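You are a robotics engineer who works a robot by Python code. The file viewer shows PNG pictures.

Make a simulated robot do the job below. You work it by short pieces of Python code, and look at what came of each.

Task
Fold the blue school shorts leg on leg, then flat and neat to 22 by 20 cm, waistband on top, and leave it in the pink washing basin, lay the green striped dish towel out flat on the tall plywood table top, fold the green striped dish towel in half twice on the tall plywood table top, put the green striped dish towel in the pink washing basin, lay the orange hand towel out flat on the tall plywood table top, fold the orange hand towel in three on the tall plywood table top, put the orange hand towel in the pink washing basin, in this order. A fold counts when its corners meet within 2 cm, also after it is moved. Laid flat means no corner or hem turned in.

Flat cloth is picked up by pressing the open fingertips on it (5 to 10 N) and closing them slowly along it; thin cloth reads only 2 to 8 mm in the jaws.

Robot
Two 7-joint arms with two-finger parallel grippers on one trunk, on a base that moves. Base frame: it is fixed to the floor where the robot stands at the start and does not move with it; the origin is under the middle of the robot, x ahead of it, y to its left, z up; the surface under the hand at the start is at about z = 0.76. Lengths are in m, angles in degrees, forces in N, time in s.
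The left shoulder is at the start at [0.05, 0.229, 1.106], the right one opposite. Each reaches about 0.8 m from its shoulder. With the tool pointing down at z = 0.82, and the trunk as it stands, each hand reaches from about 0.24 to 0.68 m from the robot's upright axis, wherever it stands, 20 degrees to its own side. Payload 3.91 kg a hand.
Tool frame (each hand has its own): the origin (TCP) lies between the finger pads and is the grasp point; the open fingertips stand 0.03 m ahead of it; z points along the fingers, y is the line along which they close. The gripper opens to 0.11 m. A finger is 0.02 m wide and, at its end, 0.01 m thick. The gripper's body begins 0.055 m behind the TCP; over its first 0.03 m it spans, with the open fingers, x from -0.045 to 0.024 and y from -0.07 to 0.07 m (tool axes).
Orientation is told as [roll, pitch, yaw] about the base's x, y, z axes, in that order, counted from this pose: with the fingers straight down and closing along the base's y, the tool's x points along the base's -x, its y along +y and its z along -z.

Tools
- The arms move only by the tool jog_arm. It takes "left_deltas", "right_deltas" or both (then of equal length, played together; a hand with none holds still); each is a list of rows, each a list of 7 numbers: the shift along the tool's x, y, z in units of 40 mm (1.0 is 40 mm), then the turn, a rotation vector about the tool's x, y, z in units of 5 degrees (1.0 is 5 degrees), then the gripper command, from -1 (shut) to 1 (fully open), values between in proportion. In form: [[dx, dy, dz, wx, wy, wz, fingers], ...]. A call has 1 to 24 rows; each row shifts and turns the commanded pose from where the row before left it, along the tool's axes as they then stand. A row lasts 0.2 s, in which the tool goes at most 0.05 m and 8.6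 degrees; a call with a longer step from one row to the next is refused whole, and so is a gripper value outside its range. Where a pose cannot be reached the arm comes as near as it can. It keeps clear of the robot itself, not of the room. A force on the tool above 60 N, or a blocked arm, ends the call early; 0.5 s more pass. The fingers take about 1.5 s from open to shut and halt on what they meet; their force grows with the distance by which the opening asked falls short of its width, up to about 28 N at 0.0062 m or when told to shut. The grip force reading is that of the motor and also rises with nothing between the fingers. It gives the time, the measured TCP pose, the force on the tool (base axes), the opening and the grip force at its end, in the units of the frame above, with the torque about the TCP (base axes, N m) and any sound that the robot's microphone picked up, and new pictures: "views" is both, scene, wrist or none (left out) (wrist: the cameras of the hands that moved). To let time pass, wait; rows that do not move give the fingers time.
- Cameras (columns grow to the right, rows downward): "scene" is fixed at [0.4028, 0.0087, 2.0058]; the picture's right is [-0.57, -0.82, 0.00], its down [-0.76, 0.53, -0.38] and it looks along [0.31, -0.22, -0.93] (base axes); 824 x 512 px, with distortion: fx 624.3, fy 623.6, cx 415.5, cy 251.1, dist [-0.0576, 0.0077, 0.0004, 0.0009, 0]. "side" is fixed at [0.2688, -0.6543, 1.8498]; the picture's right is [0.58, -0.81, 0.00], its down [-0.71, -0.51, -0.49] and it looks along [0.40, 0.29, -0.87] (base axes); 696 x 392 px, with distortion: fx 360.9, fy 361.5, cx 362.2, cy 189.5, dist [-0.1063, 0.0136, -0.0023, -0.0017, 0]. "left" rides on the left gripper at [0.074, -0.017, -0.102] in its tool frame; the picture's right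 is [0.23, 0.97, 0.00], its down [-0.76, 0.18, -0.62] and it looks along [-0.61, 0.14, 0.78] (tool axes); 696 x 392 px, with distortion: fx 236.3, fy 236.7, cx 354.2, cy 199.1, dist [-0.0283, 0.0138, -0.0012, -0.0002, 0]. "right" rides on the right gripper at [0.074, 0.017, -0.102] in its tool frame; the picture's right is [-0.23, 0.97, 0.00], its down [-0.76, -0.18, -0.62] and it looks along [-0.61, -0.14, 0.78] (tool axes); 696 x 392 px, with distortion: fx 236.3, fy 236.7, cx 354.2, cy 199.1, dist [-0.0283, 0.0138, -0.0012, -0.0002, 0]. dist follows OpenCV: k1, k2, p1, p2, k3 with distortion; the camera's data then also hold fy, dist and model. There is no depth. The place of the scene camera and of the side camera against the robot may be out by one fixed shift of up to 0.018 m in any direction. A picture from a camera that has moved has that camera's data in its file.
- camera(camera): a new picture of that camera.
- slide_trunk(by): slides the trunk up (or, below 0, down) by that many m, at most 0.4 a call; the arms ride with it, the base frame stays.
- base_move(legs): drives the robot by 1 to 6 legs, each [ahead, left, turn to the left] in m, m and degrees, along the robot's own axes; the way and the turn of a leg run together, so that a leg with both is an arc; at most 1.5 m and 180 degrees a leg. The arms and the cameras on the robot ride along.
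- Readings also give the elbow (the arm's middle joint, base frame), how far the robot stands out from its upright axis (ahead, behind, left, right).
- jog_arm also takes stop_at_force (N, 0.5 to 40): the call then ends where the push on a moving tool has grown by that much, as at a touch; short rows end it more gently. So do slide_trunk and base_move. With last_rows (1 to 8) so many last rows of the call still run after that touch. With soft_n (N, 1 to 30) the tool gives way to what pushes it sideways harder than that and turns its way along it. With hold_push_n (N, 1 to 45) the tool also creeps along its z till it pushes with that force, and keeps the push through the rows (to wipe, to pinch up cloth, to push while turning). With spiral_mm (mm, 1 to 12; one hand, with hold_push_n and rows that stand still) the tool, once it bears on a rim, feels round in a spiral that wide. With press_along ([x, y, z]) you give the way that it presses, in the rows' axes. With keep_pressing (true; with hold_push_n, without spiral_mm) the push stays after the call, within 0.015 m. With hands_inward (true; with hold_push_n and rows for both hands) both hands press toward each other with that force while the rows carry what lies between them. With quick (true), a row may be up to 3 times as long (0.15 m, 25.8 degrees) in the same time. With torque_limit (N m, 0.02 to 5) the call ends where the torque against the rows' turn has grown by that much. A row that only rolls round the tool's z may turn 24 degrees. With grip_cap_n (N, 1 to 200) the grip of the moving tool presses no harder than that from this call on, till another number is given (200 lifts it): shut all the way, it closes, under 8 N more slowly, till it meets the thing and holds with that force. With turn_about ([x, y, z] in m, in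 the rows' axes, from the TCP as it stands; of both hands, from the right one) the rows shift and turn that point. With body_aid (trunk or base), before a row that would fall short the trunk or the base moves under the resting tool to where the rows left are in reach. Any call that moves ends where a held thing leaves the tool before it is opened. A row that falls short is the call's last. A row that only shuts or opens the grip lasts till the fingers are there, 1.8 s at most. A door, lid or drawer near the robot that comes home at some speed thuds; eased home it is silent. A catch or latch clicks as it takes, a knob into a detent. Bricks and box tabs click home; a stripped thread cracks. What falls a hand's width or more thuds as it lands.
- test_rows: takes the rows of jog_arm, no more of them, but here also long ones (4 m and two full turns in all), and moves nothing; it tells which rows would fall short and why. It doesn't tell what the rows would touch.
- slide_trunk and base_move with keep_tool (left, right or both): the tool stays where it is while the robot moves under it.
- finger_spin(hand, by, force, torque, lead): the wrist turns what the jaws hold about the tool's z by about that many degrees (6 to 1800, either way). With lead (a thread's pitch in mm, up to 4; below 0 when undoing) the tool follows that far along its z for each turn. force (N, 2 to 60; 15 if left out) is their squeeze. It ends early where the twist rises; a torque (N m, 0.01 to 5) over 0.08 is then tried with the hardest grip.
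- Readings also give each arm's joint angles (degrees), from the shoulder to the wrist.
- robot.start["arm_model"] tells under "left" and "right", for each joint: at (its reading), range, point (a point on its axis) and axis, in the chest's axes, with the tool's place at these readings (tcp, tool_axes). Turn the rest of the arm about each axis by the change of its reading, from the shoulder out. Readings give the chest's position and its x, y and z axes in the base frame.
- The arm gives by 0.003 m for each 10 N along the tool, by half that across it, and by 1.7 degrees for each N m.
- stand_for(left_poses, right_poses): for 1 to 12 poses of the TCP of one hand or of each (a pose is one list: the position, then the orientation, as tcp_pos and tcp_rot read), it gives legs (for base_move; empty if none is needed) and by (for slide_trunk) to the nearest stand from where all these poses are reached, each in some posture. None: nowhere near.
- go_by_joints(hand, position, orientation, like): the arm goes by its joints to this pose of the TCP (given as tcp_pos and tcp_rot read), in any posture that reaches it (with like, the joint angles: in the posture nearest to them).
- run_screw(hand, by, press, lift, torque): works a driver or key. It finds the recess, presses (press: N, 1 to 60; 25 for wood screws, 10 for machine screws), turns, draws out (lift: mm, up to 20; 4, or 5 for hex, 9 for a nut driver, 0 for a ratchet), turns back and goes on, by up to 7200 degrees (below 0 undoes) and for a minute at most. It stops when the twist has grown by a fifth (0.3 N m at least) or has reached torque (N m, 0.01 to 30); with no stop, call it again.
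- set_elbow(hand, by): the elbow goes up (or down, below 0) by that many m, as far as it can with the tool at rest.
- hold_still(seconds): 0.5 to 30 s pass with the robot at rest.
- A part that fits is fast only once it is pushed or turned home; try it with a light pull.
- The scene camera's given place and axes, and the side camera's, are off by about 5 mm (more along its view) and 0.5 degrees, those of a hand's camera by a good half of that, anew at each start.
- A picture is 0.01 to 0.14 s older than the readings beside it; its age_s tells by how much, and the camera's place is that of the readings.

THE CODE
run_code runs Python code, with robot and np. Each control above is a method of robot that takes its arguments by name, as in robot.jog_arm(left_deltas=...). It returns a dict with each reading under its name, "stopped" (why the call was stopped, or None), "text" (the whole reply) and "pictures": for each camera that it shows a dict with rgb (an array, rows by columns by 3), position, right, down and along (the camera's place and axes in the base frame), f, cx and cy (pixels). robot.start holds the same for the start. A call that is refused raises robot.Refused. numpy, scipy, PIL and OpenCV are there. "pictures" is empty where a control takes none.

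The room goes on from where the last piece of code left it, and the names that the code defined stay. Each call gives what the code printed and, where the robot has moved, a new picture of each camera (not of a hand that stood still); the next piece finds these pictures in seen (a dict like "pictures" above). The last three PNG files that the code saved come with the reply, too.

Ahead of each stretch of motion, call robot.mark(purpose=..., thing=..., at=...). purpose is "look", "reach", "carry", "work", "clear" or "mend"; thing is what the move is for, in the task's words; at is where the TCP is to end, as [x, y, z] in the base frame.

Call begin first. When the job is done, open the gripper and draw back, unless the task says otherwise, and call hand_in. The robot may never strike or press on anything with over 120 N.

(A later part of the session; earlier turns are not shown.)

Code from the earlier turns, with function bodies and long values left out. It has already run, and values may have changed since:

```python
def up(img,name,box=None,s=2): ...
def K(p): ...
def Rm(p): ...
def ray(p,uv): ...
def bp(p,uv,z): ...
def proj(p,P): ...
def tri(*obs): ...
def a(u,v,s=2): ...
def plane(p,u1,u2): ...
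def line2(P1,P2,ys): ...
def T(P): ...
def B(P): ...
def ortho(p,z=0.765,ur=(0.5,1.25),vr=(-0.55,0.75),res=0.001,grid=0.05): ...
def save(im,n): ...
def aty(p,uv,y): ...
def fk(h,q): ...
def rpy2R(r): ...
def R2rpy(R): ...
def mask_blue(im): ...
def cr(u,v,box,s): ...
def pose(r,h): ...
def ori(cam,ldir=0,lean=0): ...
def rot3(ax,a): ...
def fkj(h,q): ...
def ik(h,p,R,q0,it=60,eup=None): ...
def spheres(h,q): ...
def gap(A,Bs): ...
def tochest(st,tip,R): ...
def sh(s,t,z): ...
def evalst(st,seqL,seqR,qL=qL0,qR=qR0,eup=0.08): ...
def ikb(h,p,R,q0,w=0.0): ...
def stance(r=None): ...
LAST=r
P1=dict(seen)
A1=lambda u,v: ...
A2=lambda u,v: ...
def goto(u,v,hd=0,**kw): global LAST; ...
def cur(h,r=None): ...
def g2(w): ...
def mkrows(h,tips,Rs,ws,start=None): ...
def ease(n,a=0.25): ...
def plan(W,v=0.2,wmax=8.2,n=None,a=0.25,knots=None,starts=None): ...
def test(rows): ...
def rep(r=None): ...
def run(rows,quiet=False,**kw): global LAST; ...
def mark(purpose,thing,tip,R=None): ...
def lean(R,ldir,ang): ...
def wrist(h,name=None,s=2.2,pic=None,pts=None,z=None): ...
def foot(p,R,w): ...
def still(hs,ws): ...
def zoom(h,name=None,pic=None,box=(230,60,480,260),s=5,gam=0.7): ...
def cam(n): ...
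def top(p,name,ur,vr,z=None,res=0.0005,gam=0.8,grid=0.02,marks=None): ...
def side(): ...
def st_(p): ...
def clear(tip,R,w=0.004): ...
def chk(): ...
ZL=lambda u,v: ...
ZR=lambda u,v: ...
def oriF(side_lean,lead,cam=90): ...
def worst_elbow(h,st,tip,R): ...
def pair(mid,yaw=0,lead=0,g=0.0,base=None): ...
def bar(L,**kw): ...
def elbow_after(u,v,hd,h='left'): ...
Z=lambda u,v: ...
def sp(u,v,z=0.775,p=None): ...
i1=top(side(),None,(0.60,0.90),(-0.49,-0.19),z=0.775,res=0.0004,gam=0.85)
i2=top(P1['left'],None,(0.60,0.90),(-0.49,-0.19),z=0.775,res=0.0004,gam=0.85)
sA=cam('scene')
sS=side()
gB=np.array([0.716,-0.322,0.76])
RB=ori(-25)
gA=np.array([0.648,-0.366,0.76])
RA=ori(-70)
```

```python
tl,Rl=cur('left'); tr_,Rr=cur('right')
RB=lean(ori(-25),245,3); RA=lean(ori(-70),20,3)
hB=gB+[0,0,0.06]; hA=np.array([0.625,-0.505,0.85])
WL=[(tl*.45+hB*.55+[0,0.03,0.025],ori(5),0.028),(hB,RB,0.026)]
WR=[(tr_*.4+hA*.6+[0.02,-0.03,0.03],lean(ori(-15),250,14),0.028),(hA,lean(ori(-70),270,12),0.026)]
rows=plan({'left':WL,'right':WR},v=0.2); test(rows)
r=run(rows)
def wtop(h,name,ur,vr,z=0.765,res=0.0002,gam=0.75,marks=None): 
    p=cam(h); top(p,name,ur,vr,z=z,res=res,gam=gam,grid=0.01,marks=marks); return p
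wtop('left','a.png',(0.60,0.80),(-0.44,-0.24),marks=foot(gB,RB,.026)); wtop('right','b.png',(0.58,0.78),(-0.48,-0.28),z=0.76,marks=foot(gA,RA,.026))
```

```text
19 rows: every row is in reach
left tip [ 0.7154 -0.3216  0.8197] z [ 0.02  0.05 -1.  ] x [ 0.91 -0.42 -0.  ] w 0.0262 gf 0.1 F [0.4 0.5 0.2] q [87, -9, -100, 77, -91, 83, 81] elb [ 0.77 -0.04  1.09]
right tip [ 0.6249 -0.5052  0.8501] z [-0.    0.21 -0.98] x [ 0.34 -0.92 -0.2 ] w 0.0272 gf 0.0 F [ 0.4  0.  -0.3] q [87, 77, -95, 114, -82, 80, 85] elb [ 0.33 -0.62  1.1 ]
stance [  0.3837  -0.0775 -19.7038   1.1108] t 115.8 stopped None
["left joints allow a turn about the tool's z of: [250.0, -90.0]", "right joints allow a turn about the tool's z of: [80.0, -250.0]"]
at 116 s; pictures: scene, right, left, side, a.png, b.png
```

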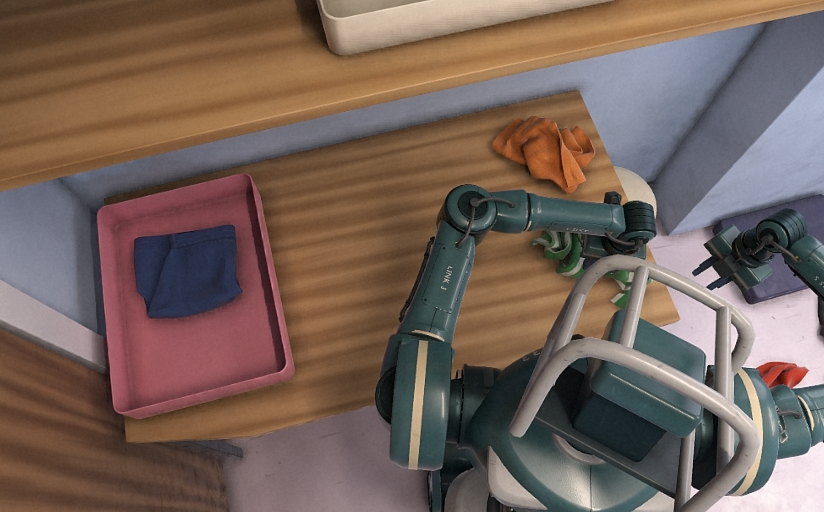

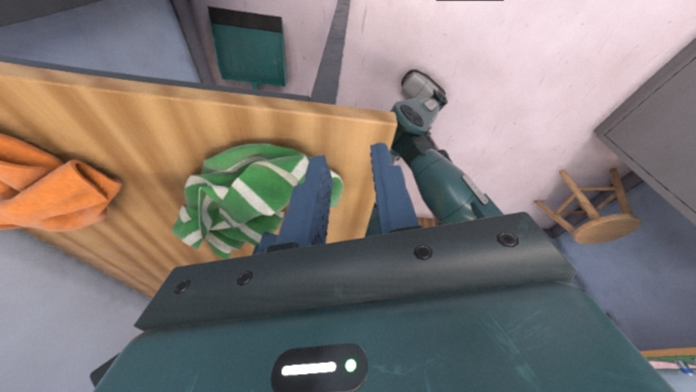

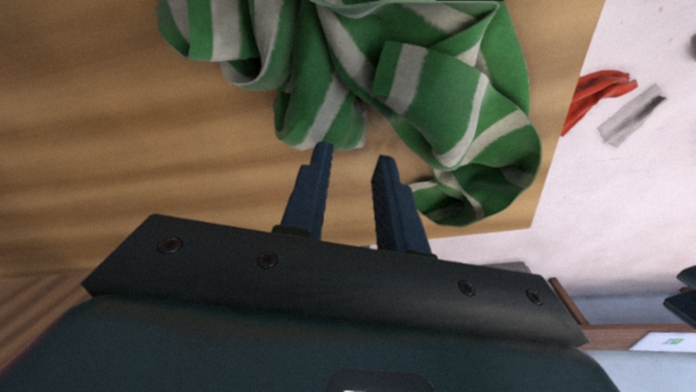

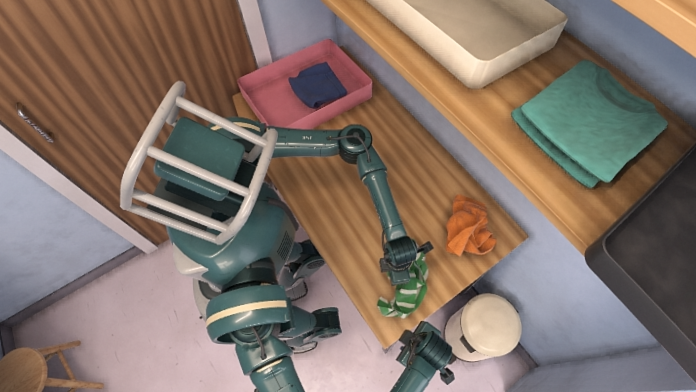

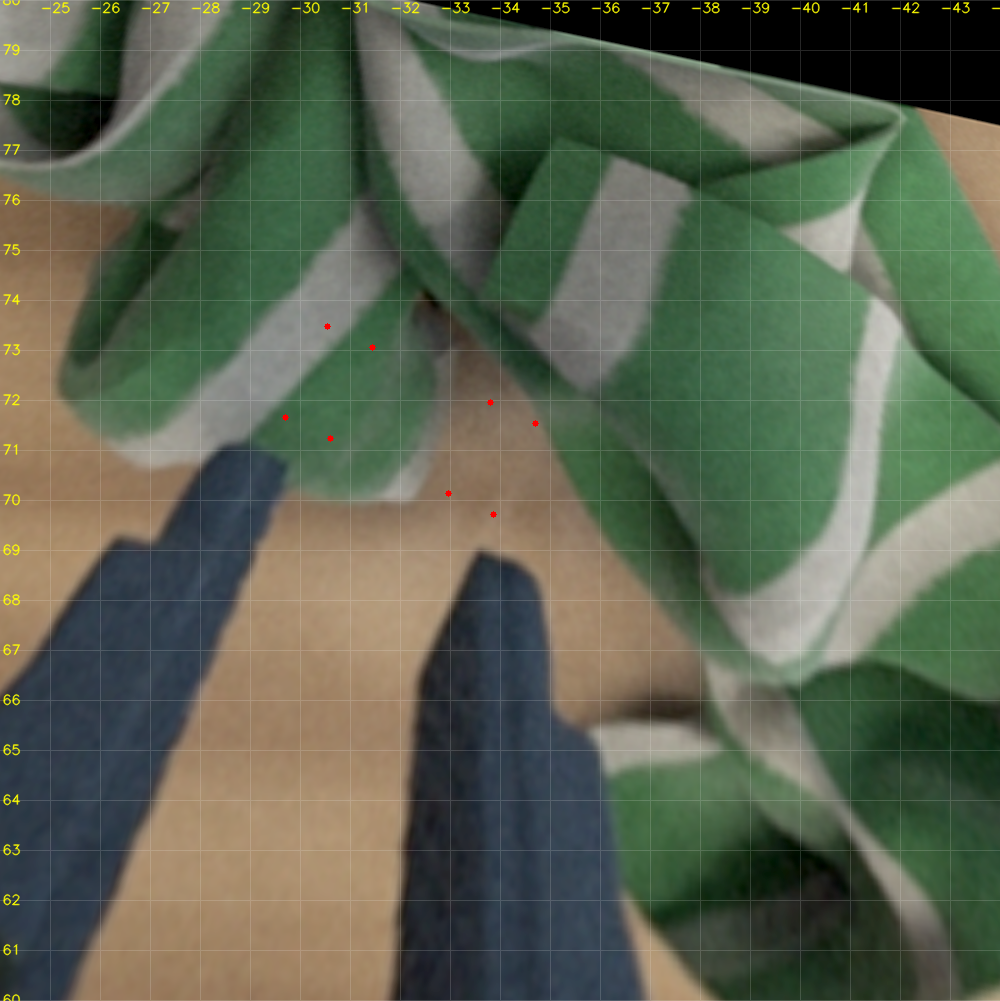

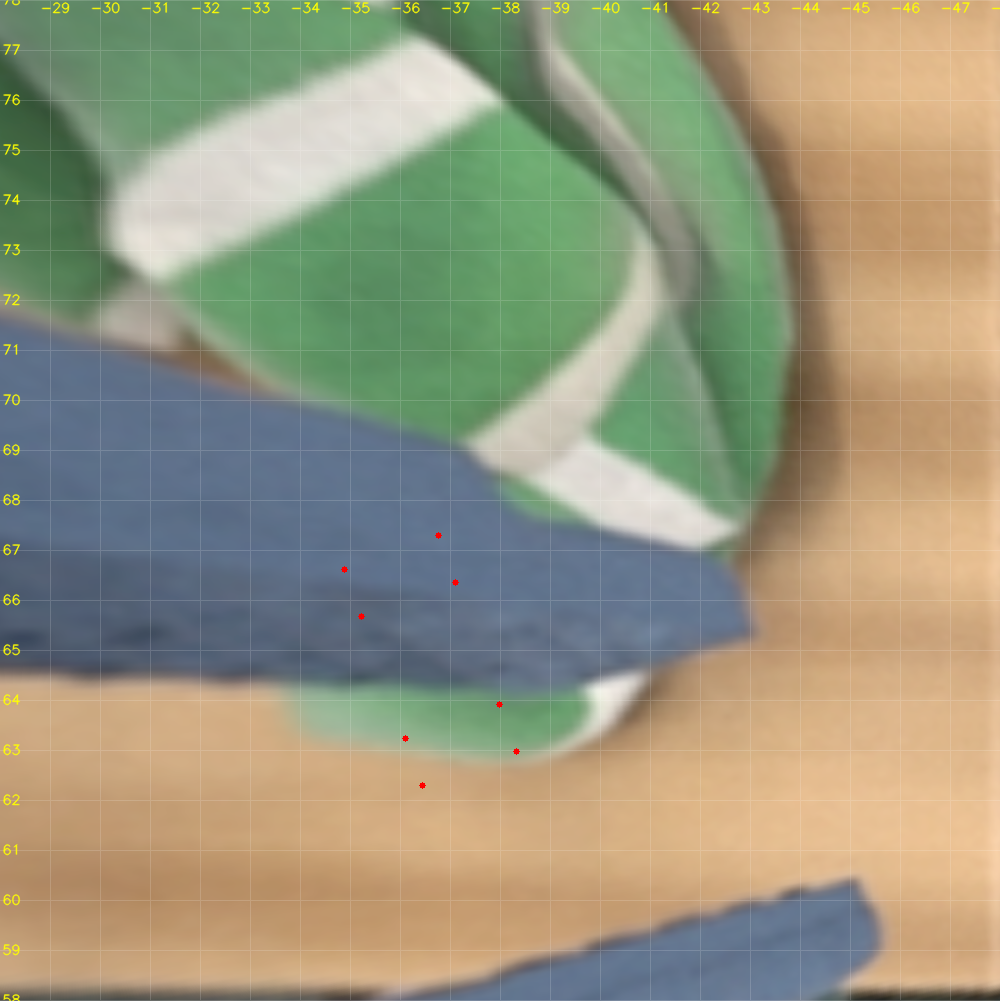

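```python
E=np.array([0.7135,-0.3275,0]); n=np.array([0.309,0.951,0]); RB=lean(ori(-18),252,3)
WL=[(E+0.0035*n+[0,0,0.788],RB,0.017),(E+0.010*n+[0,0,0.768],RB,0.030)]
rows=plan({'left':WL},n=9,a=0,knots=[0,.4,1])
mark('reach','green striped dish towel',WL[-1][0],RB)
r=run(rows,quiet=True)
r=run(still(('left',),[.03]*6),hold_push_n=6)
zoom('left',box=(260,60,460,220),s=6,gam=0.7)
```

```text
left tip [ 0.717  -0.3187  0.7643] z [ 0.01  0.05 -1.  ] x [ 0.95 -0.31 -0.  ] w 0.0303 gf 0.0 F [0.2 1.6 8. ] q [81, -9, -104, 74, -95, 79, 86] elb [ 0.77 -0.04  1.06]
right tip [ 0.6248 -0.505   0.8505] z [-0.    0.21 -0.98] x [ 0.34 -0.92 -0.2 ] w 0.0272 gf 0.0 F [ 0.7 -0.1 -0.3] q [87, 77, -95, 114, -82, 80, 85] elb [ 0.33 -0.62  1.1 ]
stance [  0.3833  -0.0774 -19.7038   1.1108] t 119.4 stopped None
["left joints allow a turn about the tool's z of: [260.0, -110.0]"]
at 119 s; pictures: scene, left, side, left.png
```

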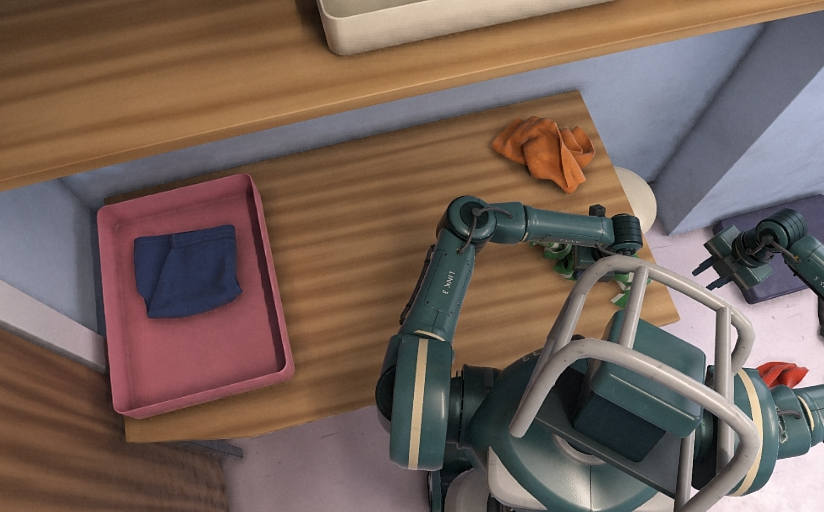

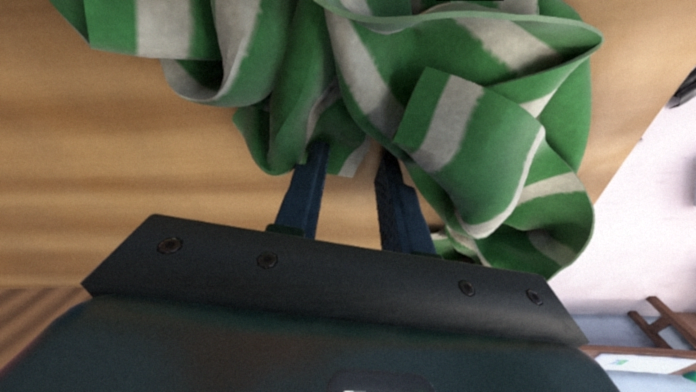

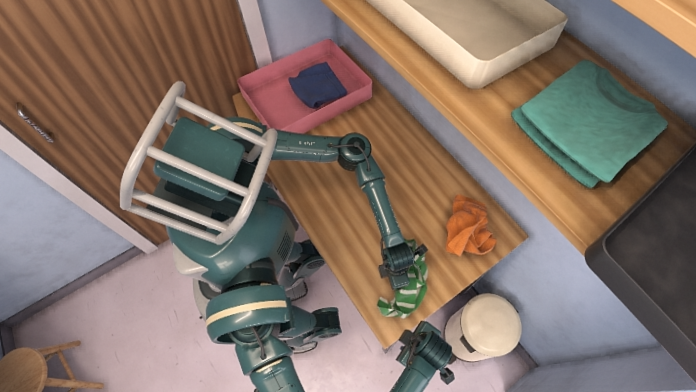

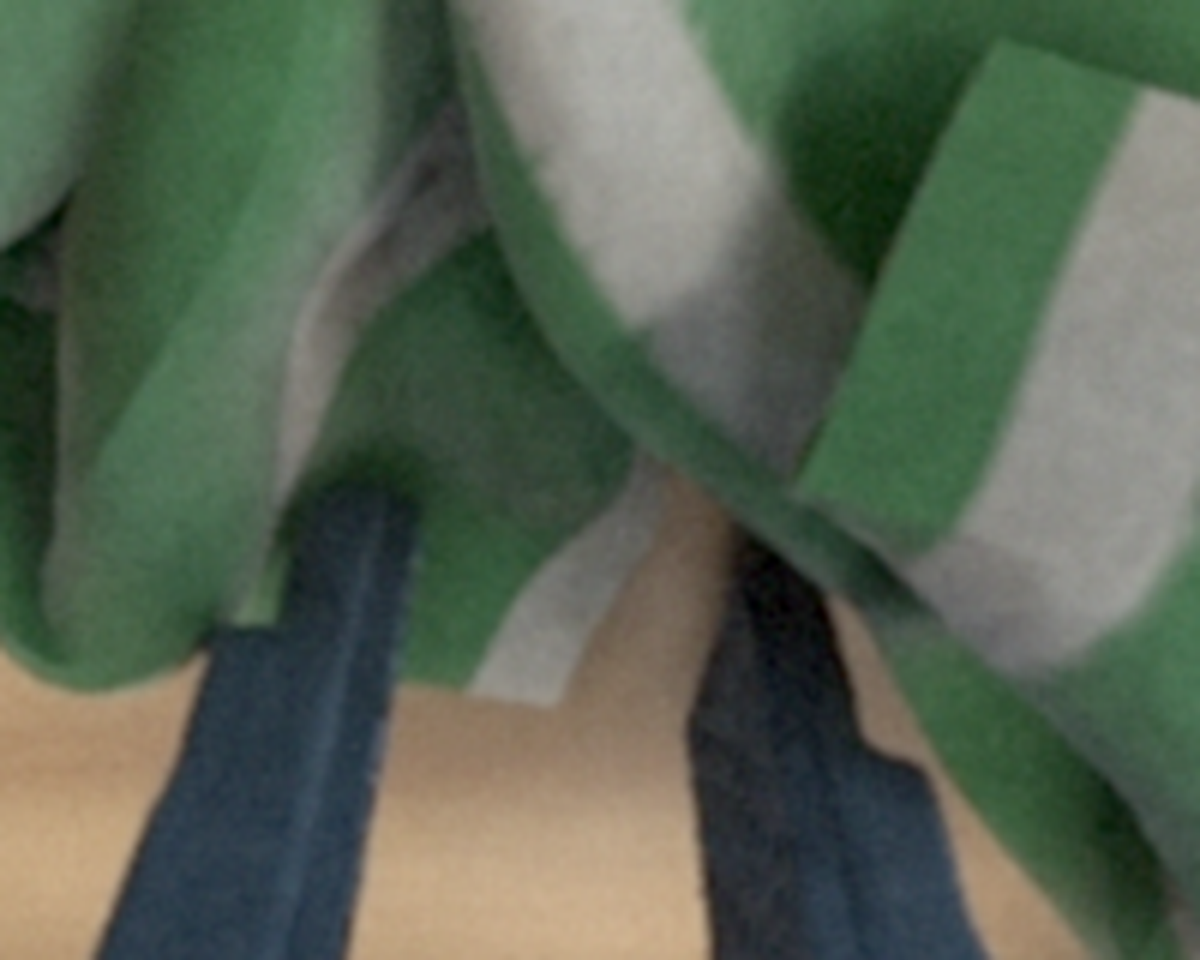

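```python
r=run(still(('left',),[.03,.026,.022,.018,.014,.010,.006,0,0,0]),hold_push_n=6)
zoom('left',box=(260,60,460,220),s=6,gam=0.7)
```

```text
left tip [ 0.717  -0.3185  0.7651] z [ 0.01  0.05 -1.  ] x [ 0.95 -0.31 -0.  ] w 0.0017 gf 28.0 F [ 0.4 -0.1  5.3] q [81, -9, -104, 74, -95, 78, 86] elb [ 0.77 -0.04  1.06]
right tip [ 0.6249 -0.5051  0.8505] z [-0.    0.21 -0.98] x [ 0.34 -0.92 -0.2 ] w 0.0272 gf 0.0 F [ 0.6  0.  -0.2] q [87, 77, -95, 114, -82, 80, 85] elb [ 0.33 -0.62  1.1 ]
stance [  0.3834  -0.0776 -19.7075   1.1108] t 122.8 stopped None
["left joints allow a turn about the tool's z of: [250.0, -110.0]"]
at 123 s; pictures: scene, left, side, left.png
```

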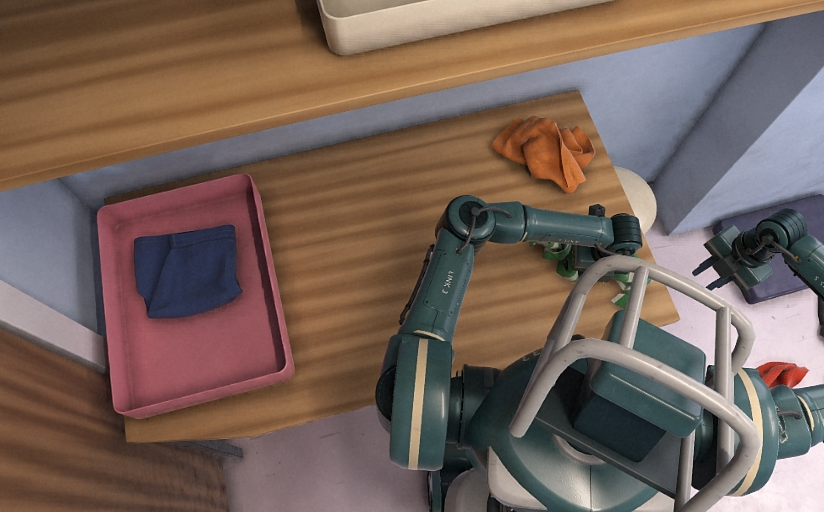

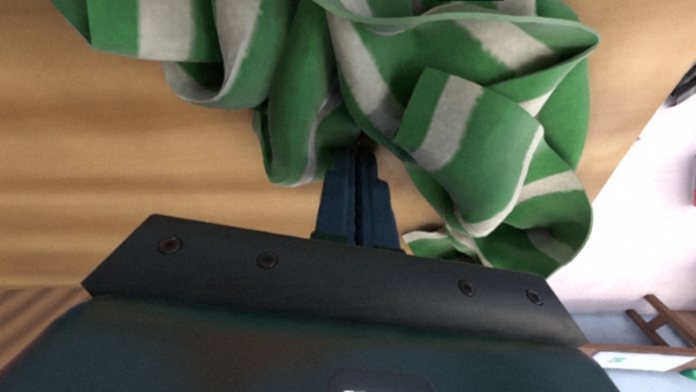

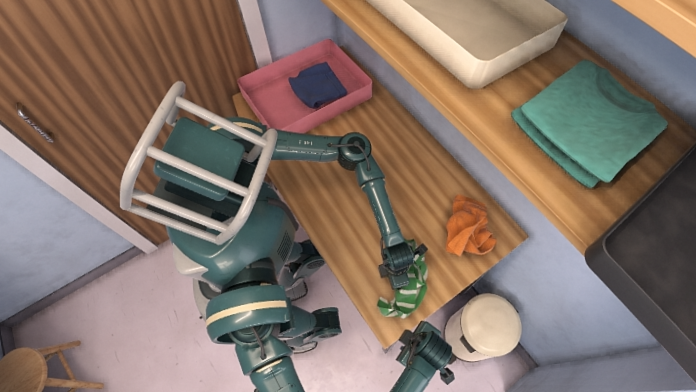

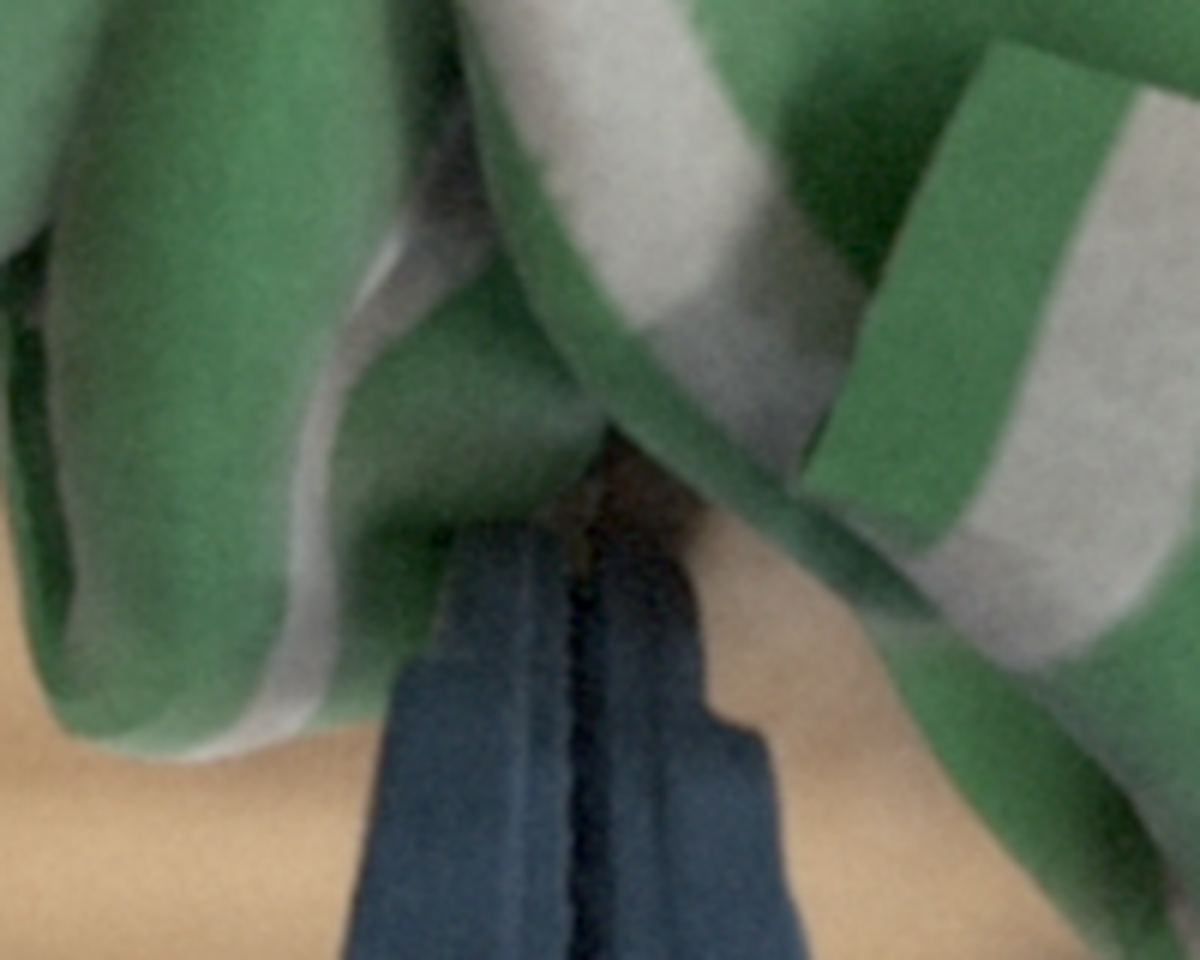

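```python
tl,Rl=cur('left'); tr_,Rr=cur('right')
WL=[(tl+[0,0.012,0.03],None,0),(np.array([0.715,-0.205,0.825]),lean(ori(-30),100,14),0)]
WR=[(tr_+[0.005,0.02,0],None,0.026),(gA+[-0.003,-0.004,0.06],RA,0.024)]
rows=plan({'left':WL,'right':WR},v=0.1); test(rows)
st=stance()[0]; ql=np.array(LAST['left_joint angles']); qr=np.array(LAST['right_joint angles'])
for i in range(0,len(rows['left']),2):
    ql,_=ikb('left',*tochest(st,plan.tr['left'][0][i],plan.tr['left'][1][i]),ql); qr,_=ikb('right',*tochest(st,plan.tr['right'][0][i],plan.tr['right'][1][i]),qr); print(round(gap(spheres('left',ql),spheres('right',qr)),3),end=' ')
mark('reach','green striped dish towel',gA,RA)
r=run(rows)
zoom('left',box=(200,0,500,220),s=4,gam=0.7); wtop('right','b.png',(0.58,0.78),(-0.46,-0.26),z=0.76,marks=foot(gA,RA,.026))
```

```text
10 rows: every row is in reach
0.092 0.072 0.06 0.056 0.058 left tip [ 0.7143 -0.2048  0.8227] z [ 0.05 -0.24 -0.97] x [ 0.86 -0.49  0.16] w 0.0017 gf 28.1 F [-0.1  0.7  0.3] q [88, 23, -102, 119, -107, 69, 89] elb [0.82 0.12 1.09]
right tip [ 0.6449 -0.3694  0.8191] z [-0.05 -0.02 -1.  ] x [ 0.34 -0.94  0.  ] w 0.0241 gf 0.0 F [ 0.2 -0.  -0.6] q [87, 51, -102, 125, -98, 82, 125] elb [ 0.47 -0.6   1.1 ]
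stance [  0.3835  -0.0776 -19.7075   1.1096] t 125.3 stopped None
["left joints allow a turn about the tool's z of: [260.0, -110.0]", "right joints allow a turn about the tool's z of: [40.0, -290.0]"]
at 125 s; pictures: scene, right, left, side, left.png, b.png
```

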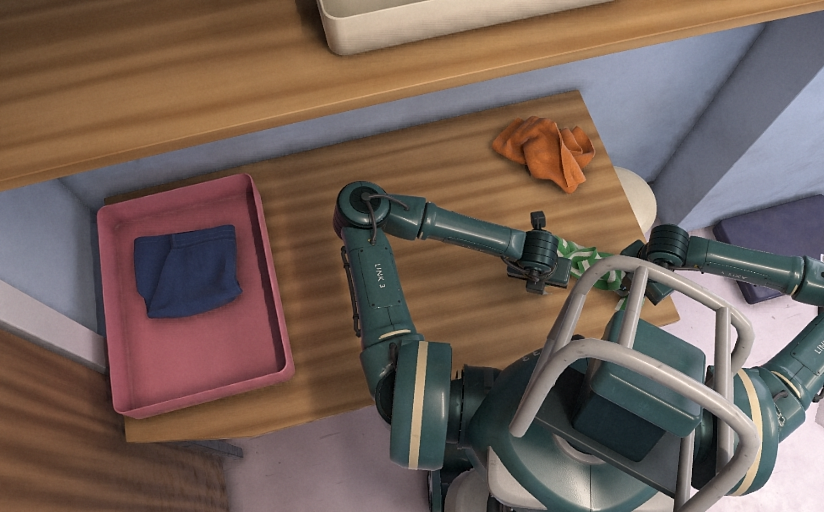

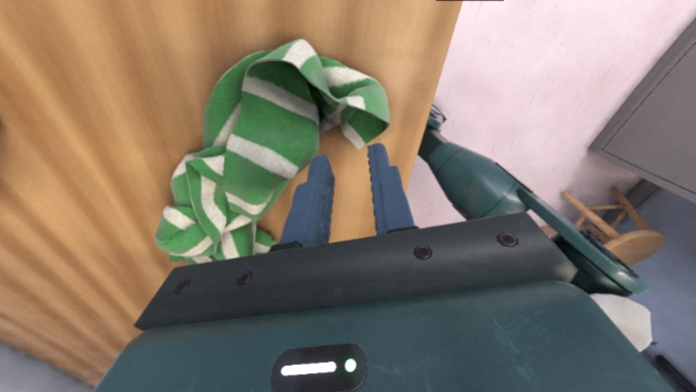

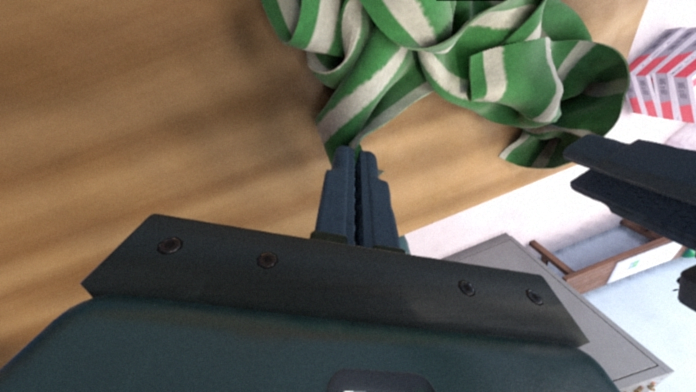

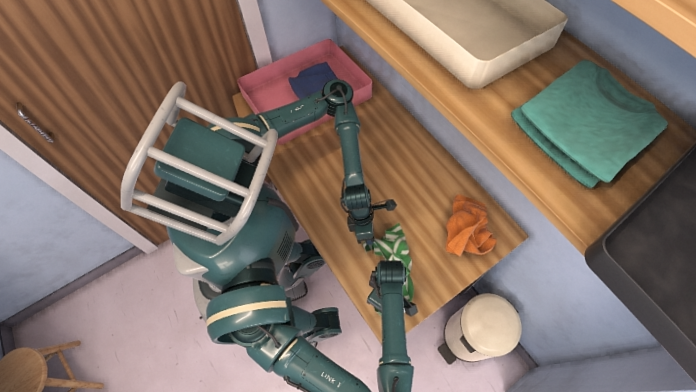

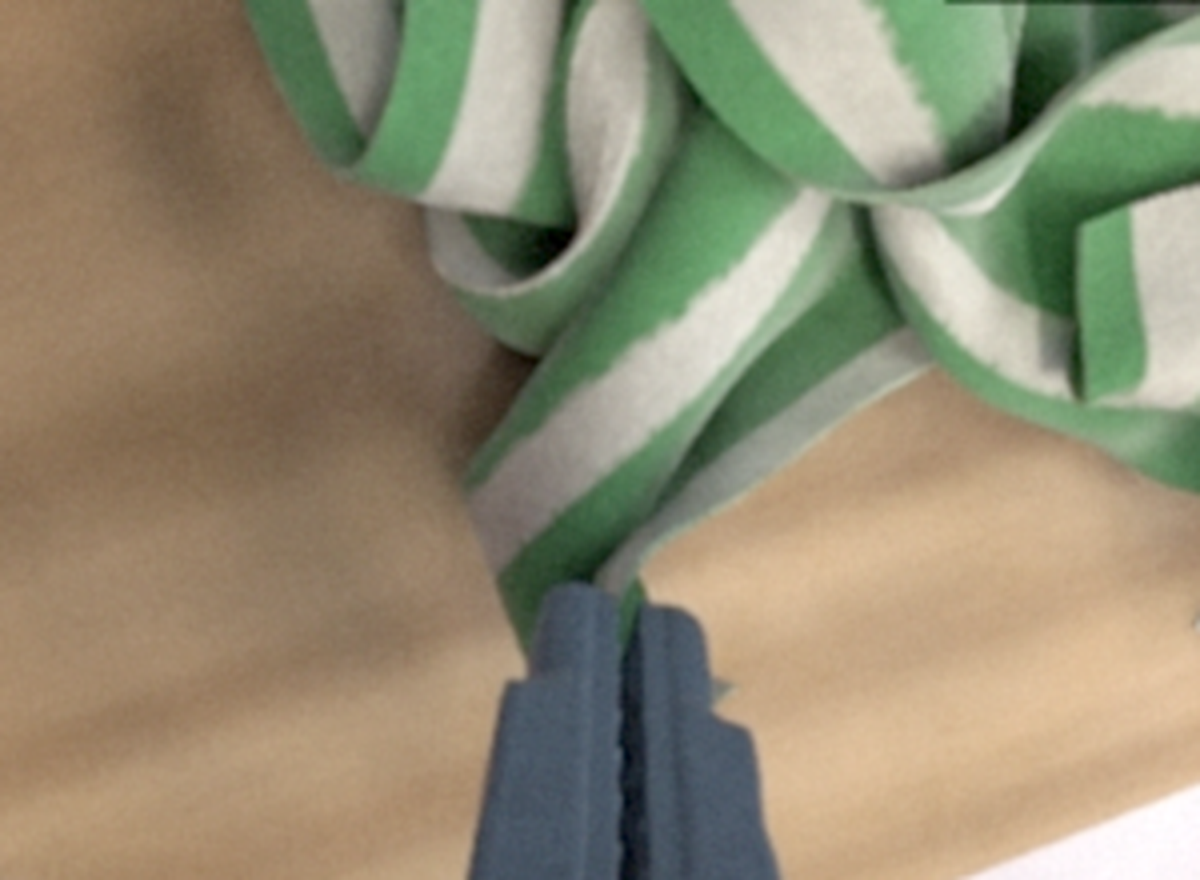

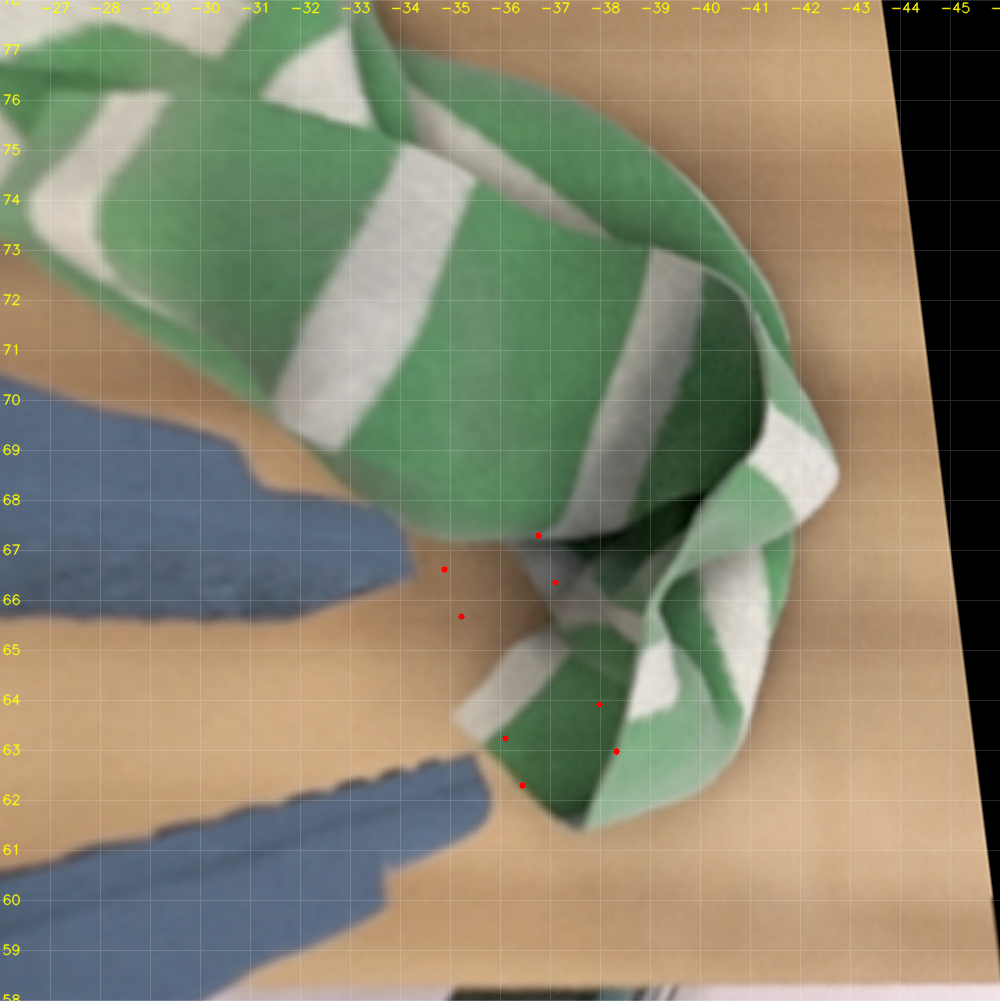

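```python
n=np.array([-0.766,-0.643,0]); E=np.array([0.6447,-0.3592,0]); RA=lean(ori(-50),40,3)
gA=E+0.0065*n+[0,0,0.764]
WR=[(gA-0.004*n+[-0.002,0.003,0.025],RA,0.024),(gA,RA,0.024)]
rows=plan({'right':WR},v=0.06,wmax=6)
mark('reach','green striped dish towel',gA,RA)
r=run(rows,quiet=True)
r=run(still(('right',),[.024]*7),hold_push_n=6)
zoom('right',box=(260,60,460,220),s=6,gam=0.7)
```

```text
left tip [ 0.7141 -0.2048  0.8226] z [ 0.05 -0.24 -0.97] x [ 0.86 -0.49  0.16] w 0.0017 gf 28.4 F [-0.2  0.6  0.3] q [88, 23, -102, 119, -107, 69, 89] elb [0.82 0.12 1.09]
right tip [ 0.6402 -0.364   0.7568] z [-0.04 -0.03 -1.  ] x [ 0.64 -0.77  0.  ] w 0.0241 gf 0.1 F [-0.5 -0.8  5.2] q [80, 49, -107, 123, -108, 76, 108] elb [ 0.48 -0.59  1.07]
stance [  0.3833  -0.0773 -19.7038   1.1097] t 128.5 stopped None
["right joints allow a turn about the tool's z of: [70.0, -280.0]"]
at 129 s; pictures: scene, right, side, right.png
```

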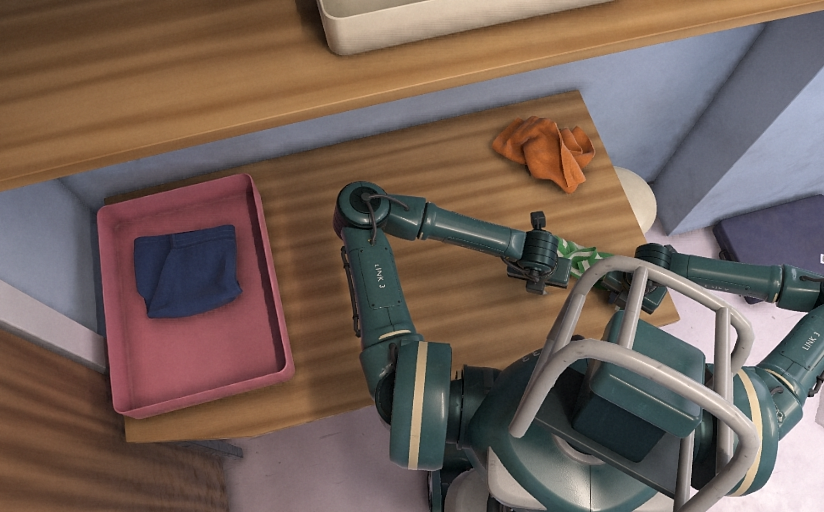

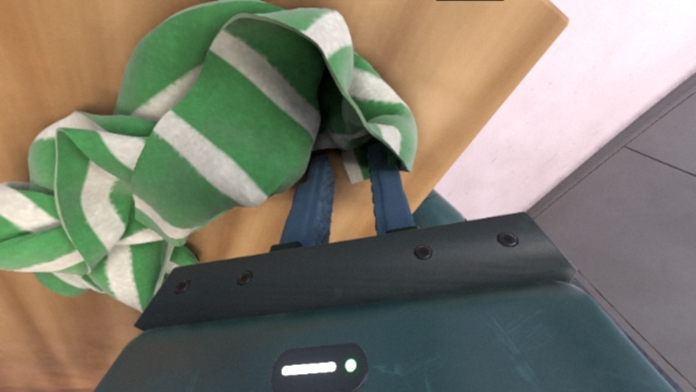

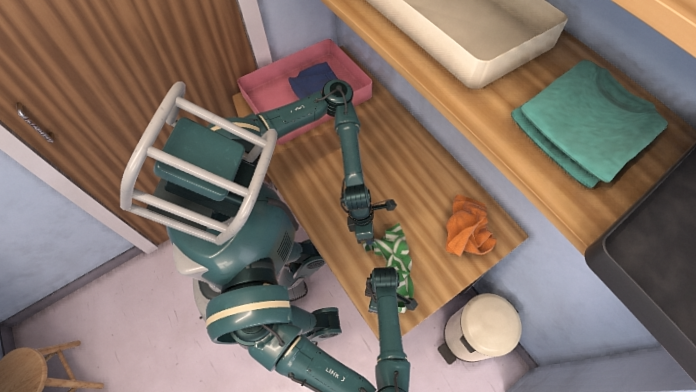

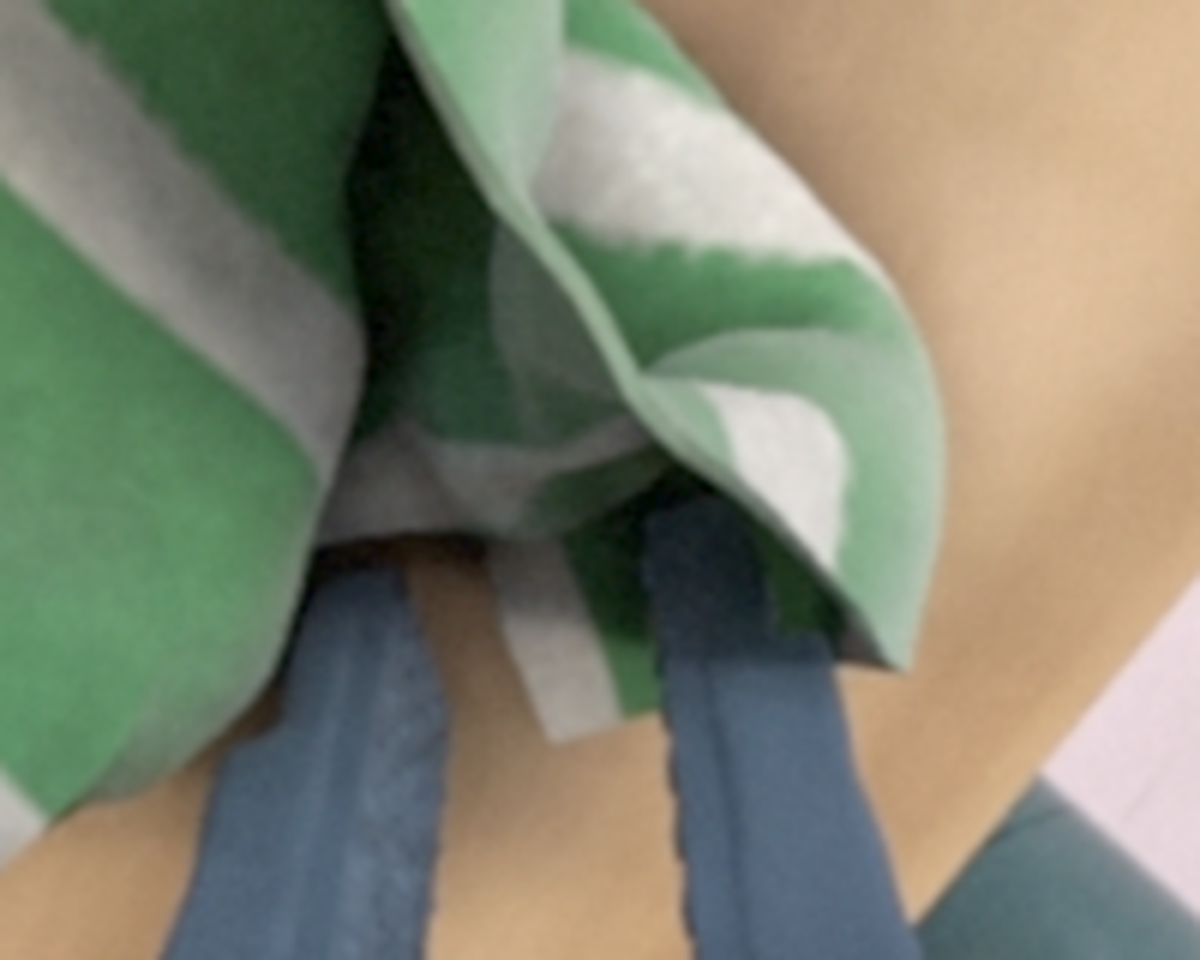

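```python
r=run(still(('right',),[.024,.02,.016,.012,.008,0,0,0]),hold_push_n=6)
zoom('right',box=(260,60,460,220),s=6,gam=0.6)
```

```text
left tip [ 0.7141 -0.2048  0.8227] z [ 0.05 -0.24 -0.97] x [ 0.86 -0.49  0.16] w 0.0017 gf 28.3 F [0.  0.5 0.3] q [88, 23, -102, 119, -107, 69, 89] elb [0.82 0.12 1.09]
right tip [ 0.6403 -0.3641  0.7572] z [-0.04 -0.04 -1.  ] x [ 0.64 -0.77  0.  ] w 0.002 gf 23.9 F [-0.5  0.7  5.1] q [80, 49, -106, 123, -108, 77, 108] elb [ 0.48 -0.59  1.07]
stance [  0.3834  -0.0772 -19.7038   1.1096] t 131.1 stopped None
["right joints allow a turn about the tool's z of: [70.0, -280.0]"]
at 131 s; pictures: scene, right, side, right.png
```

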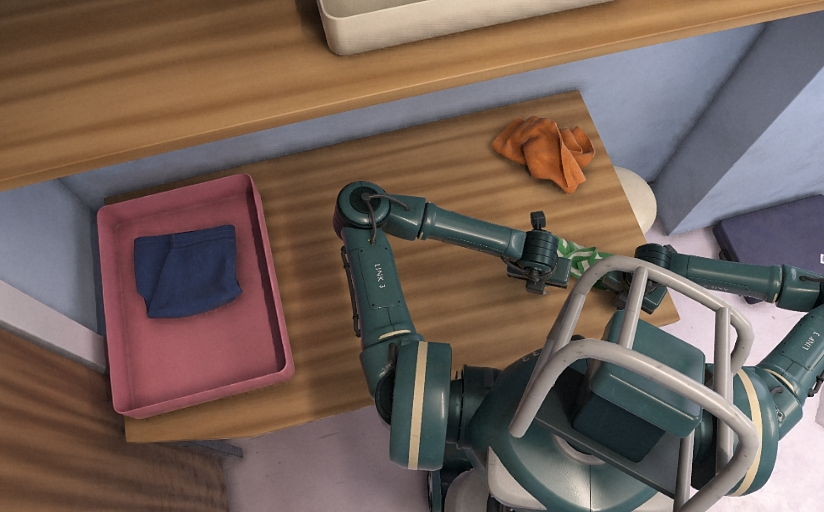

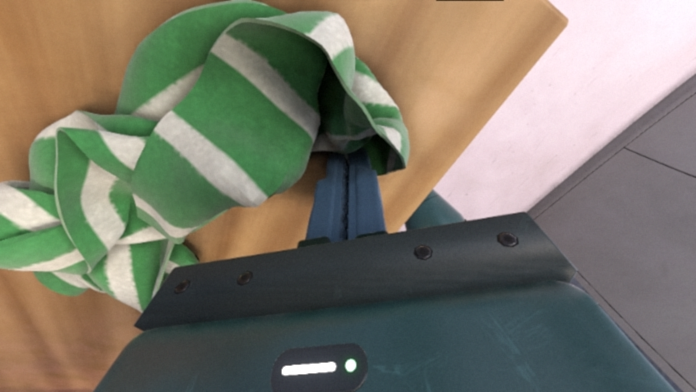

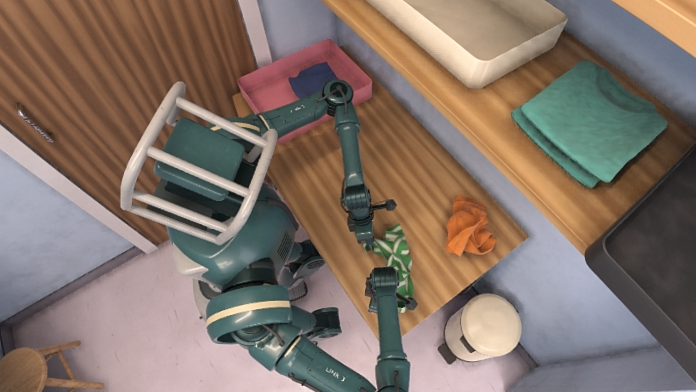

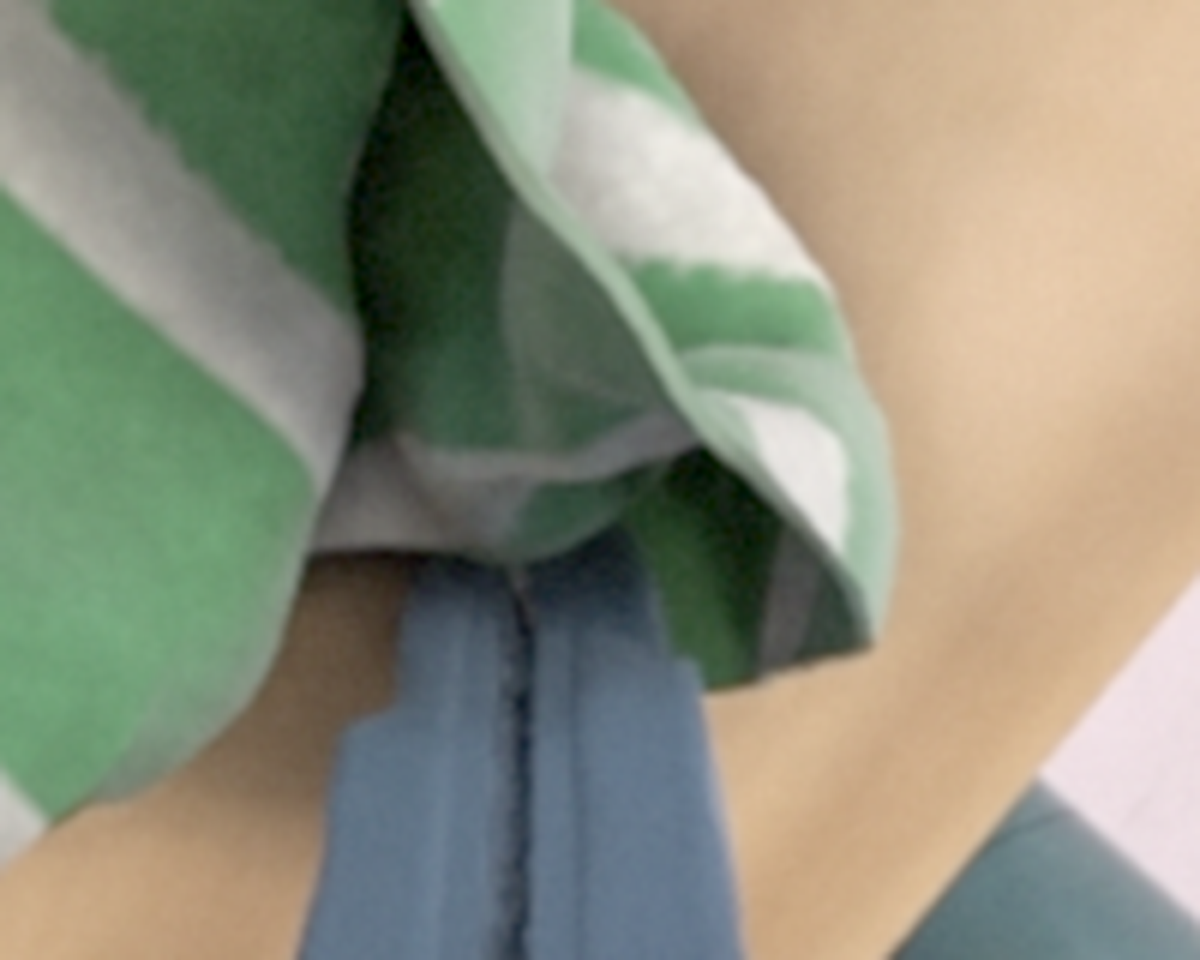

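```python
def gaps():
    st=stance()[0]; ql=np.array(LAST['left_joint angles']); qr=np.array(LAST['right_joint angles']); o=[];E=[]
    n=len(next(iter(plan.tr.values()))[0])
    for i in list(range(0,n,2))+[n-1]:
        e1=e2=0
        if 'left' in plan.tr: ql,e1=ikb('left',*tochest(st,plan.tr['left'][0][i],plan.tr['left'][1][i]),ql)
        if 'right' in plan.tr: qr,e2=ikb('right',*tochest(st,plan.tr['right'][0][i],plan.tr['right'][1][i]),qr)
        o.append(gap(spheres('left',ql),spheres('right',qr))); E.append(max(e1,e2))
    print('gap min',round(min(o),3),'ik err',round(max(E),3),'end q',ql.round(),qr.round())
def hang(mid,hd,sp,lead,roll=0,g=0.0):
    """bar of length sp, robot-side heading hd; cameras inward"""
    l=np.array([-np.sin(np.radians(hd)),np.cos(np.radians(hd)),0]); mid=np.array(mid,float)
    return (mid+l*sp/2,lean(lean(ori(hd-90),hd+90,roll),hd+180,lead),g),(mid-l*sp/2,lean(lean(ori(hd+90),hd-90,roll),hd+180,lead),g)
fL,fR=hang([0.79,-0.21,1.10],-15,0.27,35,8)
WL=[([0.725,-0.185,0.845],lean(ori(-38),100,12),0),([0.755,-0.145,0.91],lean(ori(-58),120,12),0),([0.80,-0.10,1.01],lean(ori(-88),150,22),0),fL]
WR=[([0.640,-0.368,0.795],lean(ori(-38),40,2),0),([0.675,-0.375,0.88],lean(ori(-3),220,8),0),([0.725,-0.355,1.0],lean(ori(45),185,22),0),fR]
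rows=plan({'left':WL,'right':WR},v=0.14); test(rows); chk(); gaps()
```

```text
20 rows: every row is in reach
left body over table 0.13 to basin 0.392 top 1.337
right body over table 0.086 to basin 0.594 top 1.337
gap min 0.062 ik err 0.0 end q [121.  51. -85. 129. -90.  88.  -8.] [115.  48. -82. 124. -92.  84. -19.]
at 131 s; pictures: scene, side
```

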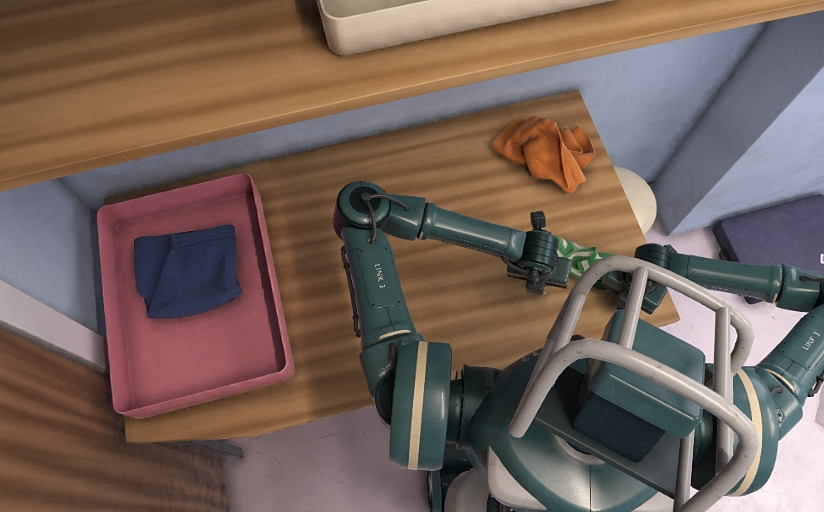

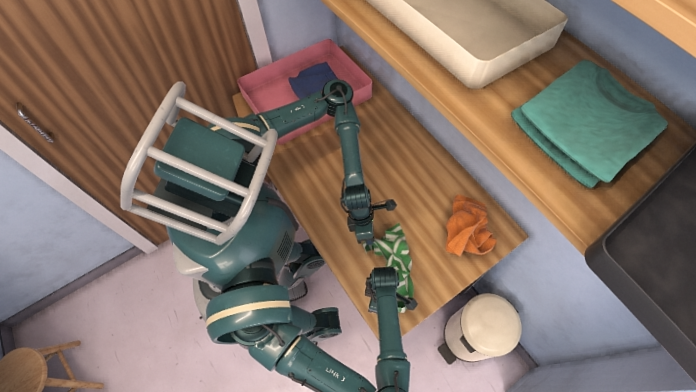

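```python
fL,fR=hang([0.79,-0.21,1.09],-15,0.245,35,8); WL[-1]=fL; WR[-1]=fR; WL[-2]=([0.795,-0.112,1.005],WL[-2][1],0); WR[-2]=([0.728,-0.345,0.995],WR[-2][1],0); WL[1]=([0.75,-0.15,0.905],WL[1][1],0); WR[1]=([0.675,-0.368,0.88],WR[1][1],0)
rows=plan({'left':WL,'right':WR},v=0.14)
mark('work','green striped dish towel',fL[0],fL[1])
r=run(rows)
up(cam('scene')['rgb'],'a.png',(430,130,730,330),4); up(cam('side')['rgb'],'b.png',(280,130,500,340),5)
```

```text
left tip [ 0.8233 -0.0906  1.0894] z [ 0.51 -0.28 -0.81] x [-0.33 -0.94  0.12] w 0.0017 gf 28.4 F [0.1 2.  0.7] q [121, 49, -88, 130, -92, 86, -5] elb [0.76 0.27 1.22]
right tip [ 0.7583 -0.3282  1.0878] z [ 0.59 -0.02 -0.81] x [0.18 0.98 0.11] w 0.002 gf 23.5 F [-0.4 -0.9  3. ] q [115, 46, -84, 125, -94, 83, -15] elb [ 0.48 -0.58  1.21]
stance [  0.3835  -0.0776 -19.7075   1.1107] t 135.5 stopped None
["left joints allow a turn about the tool's z of: [160.0, -170.0]", "right joints allow a turn about the tool's z of: [190.0, -150.0]"]
at 137 s; pictures: scene, right, left, side, a.png, b.png
```

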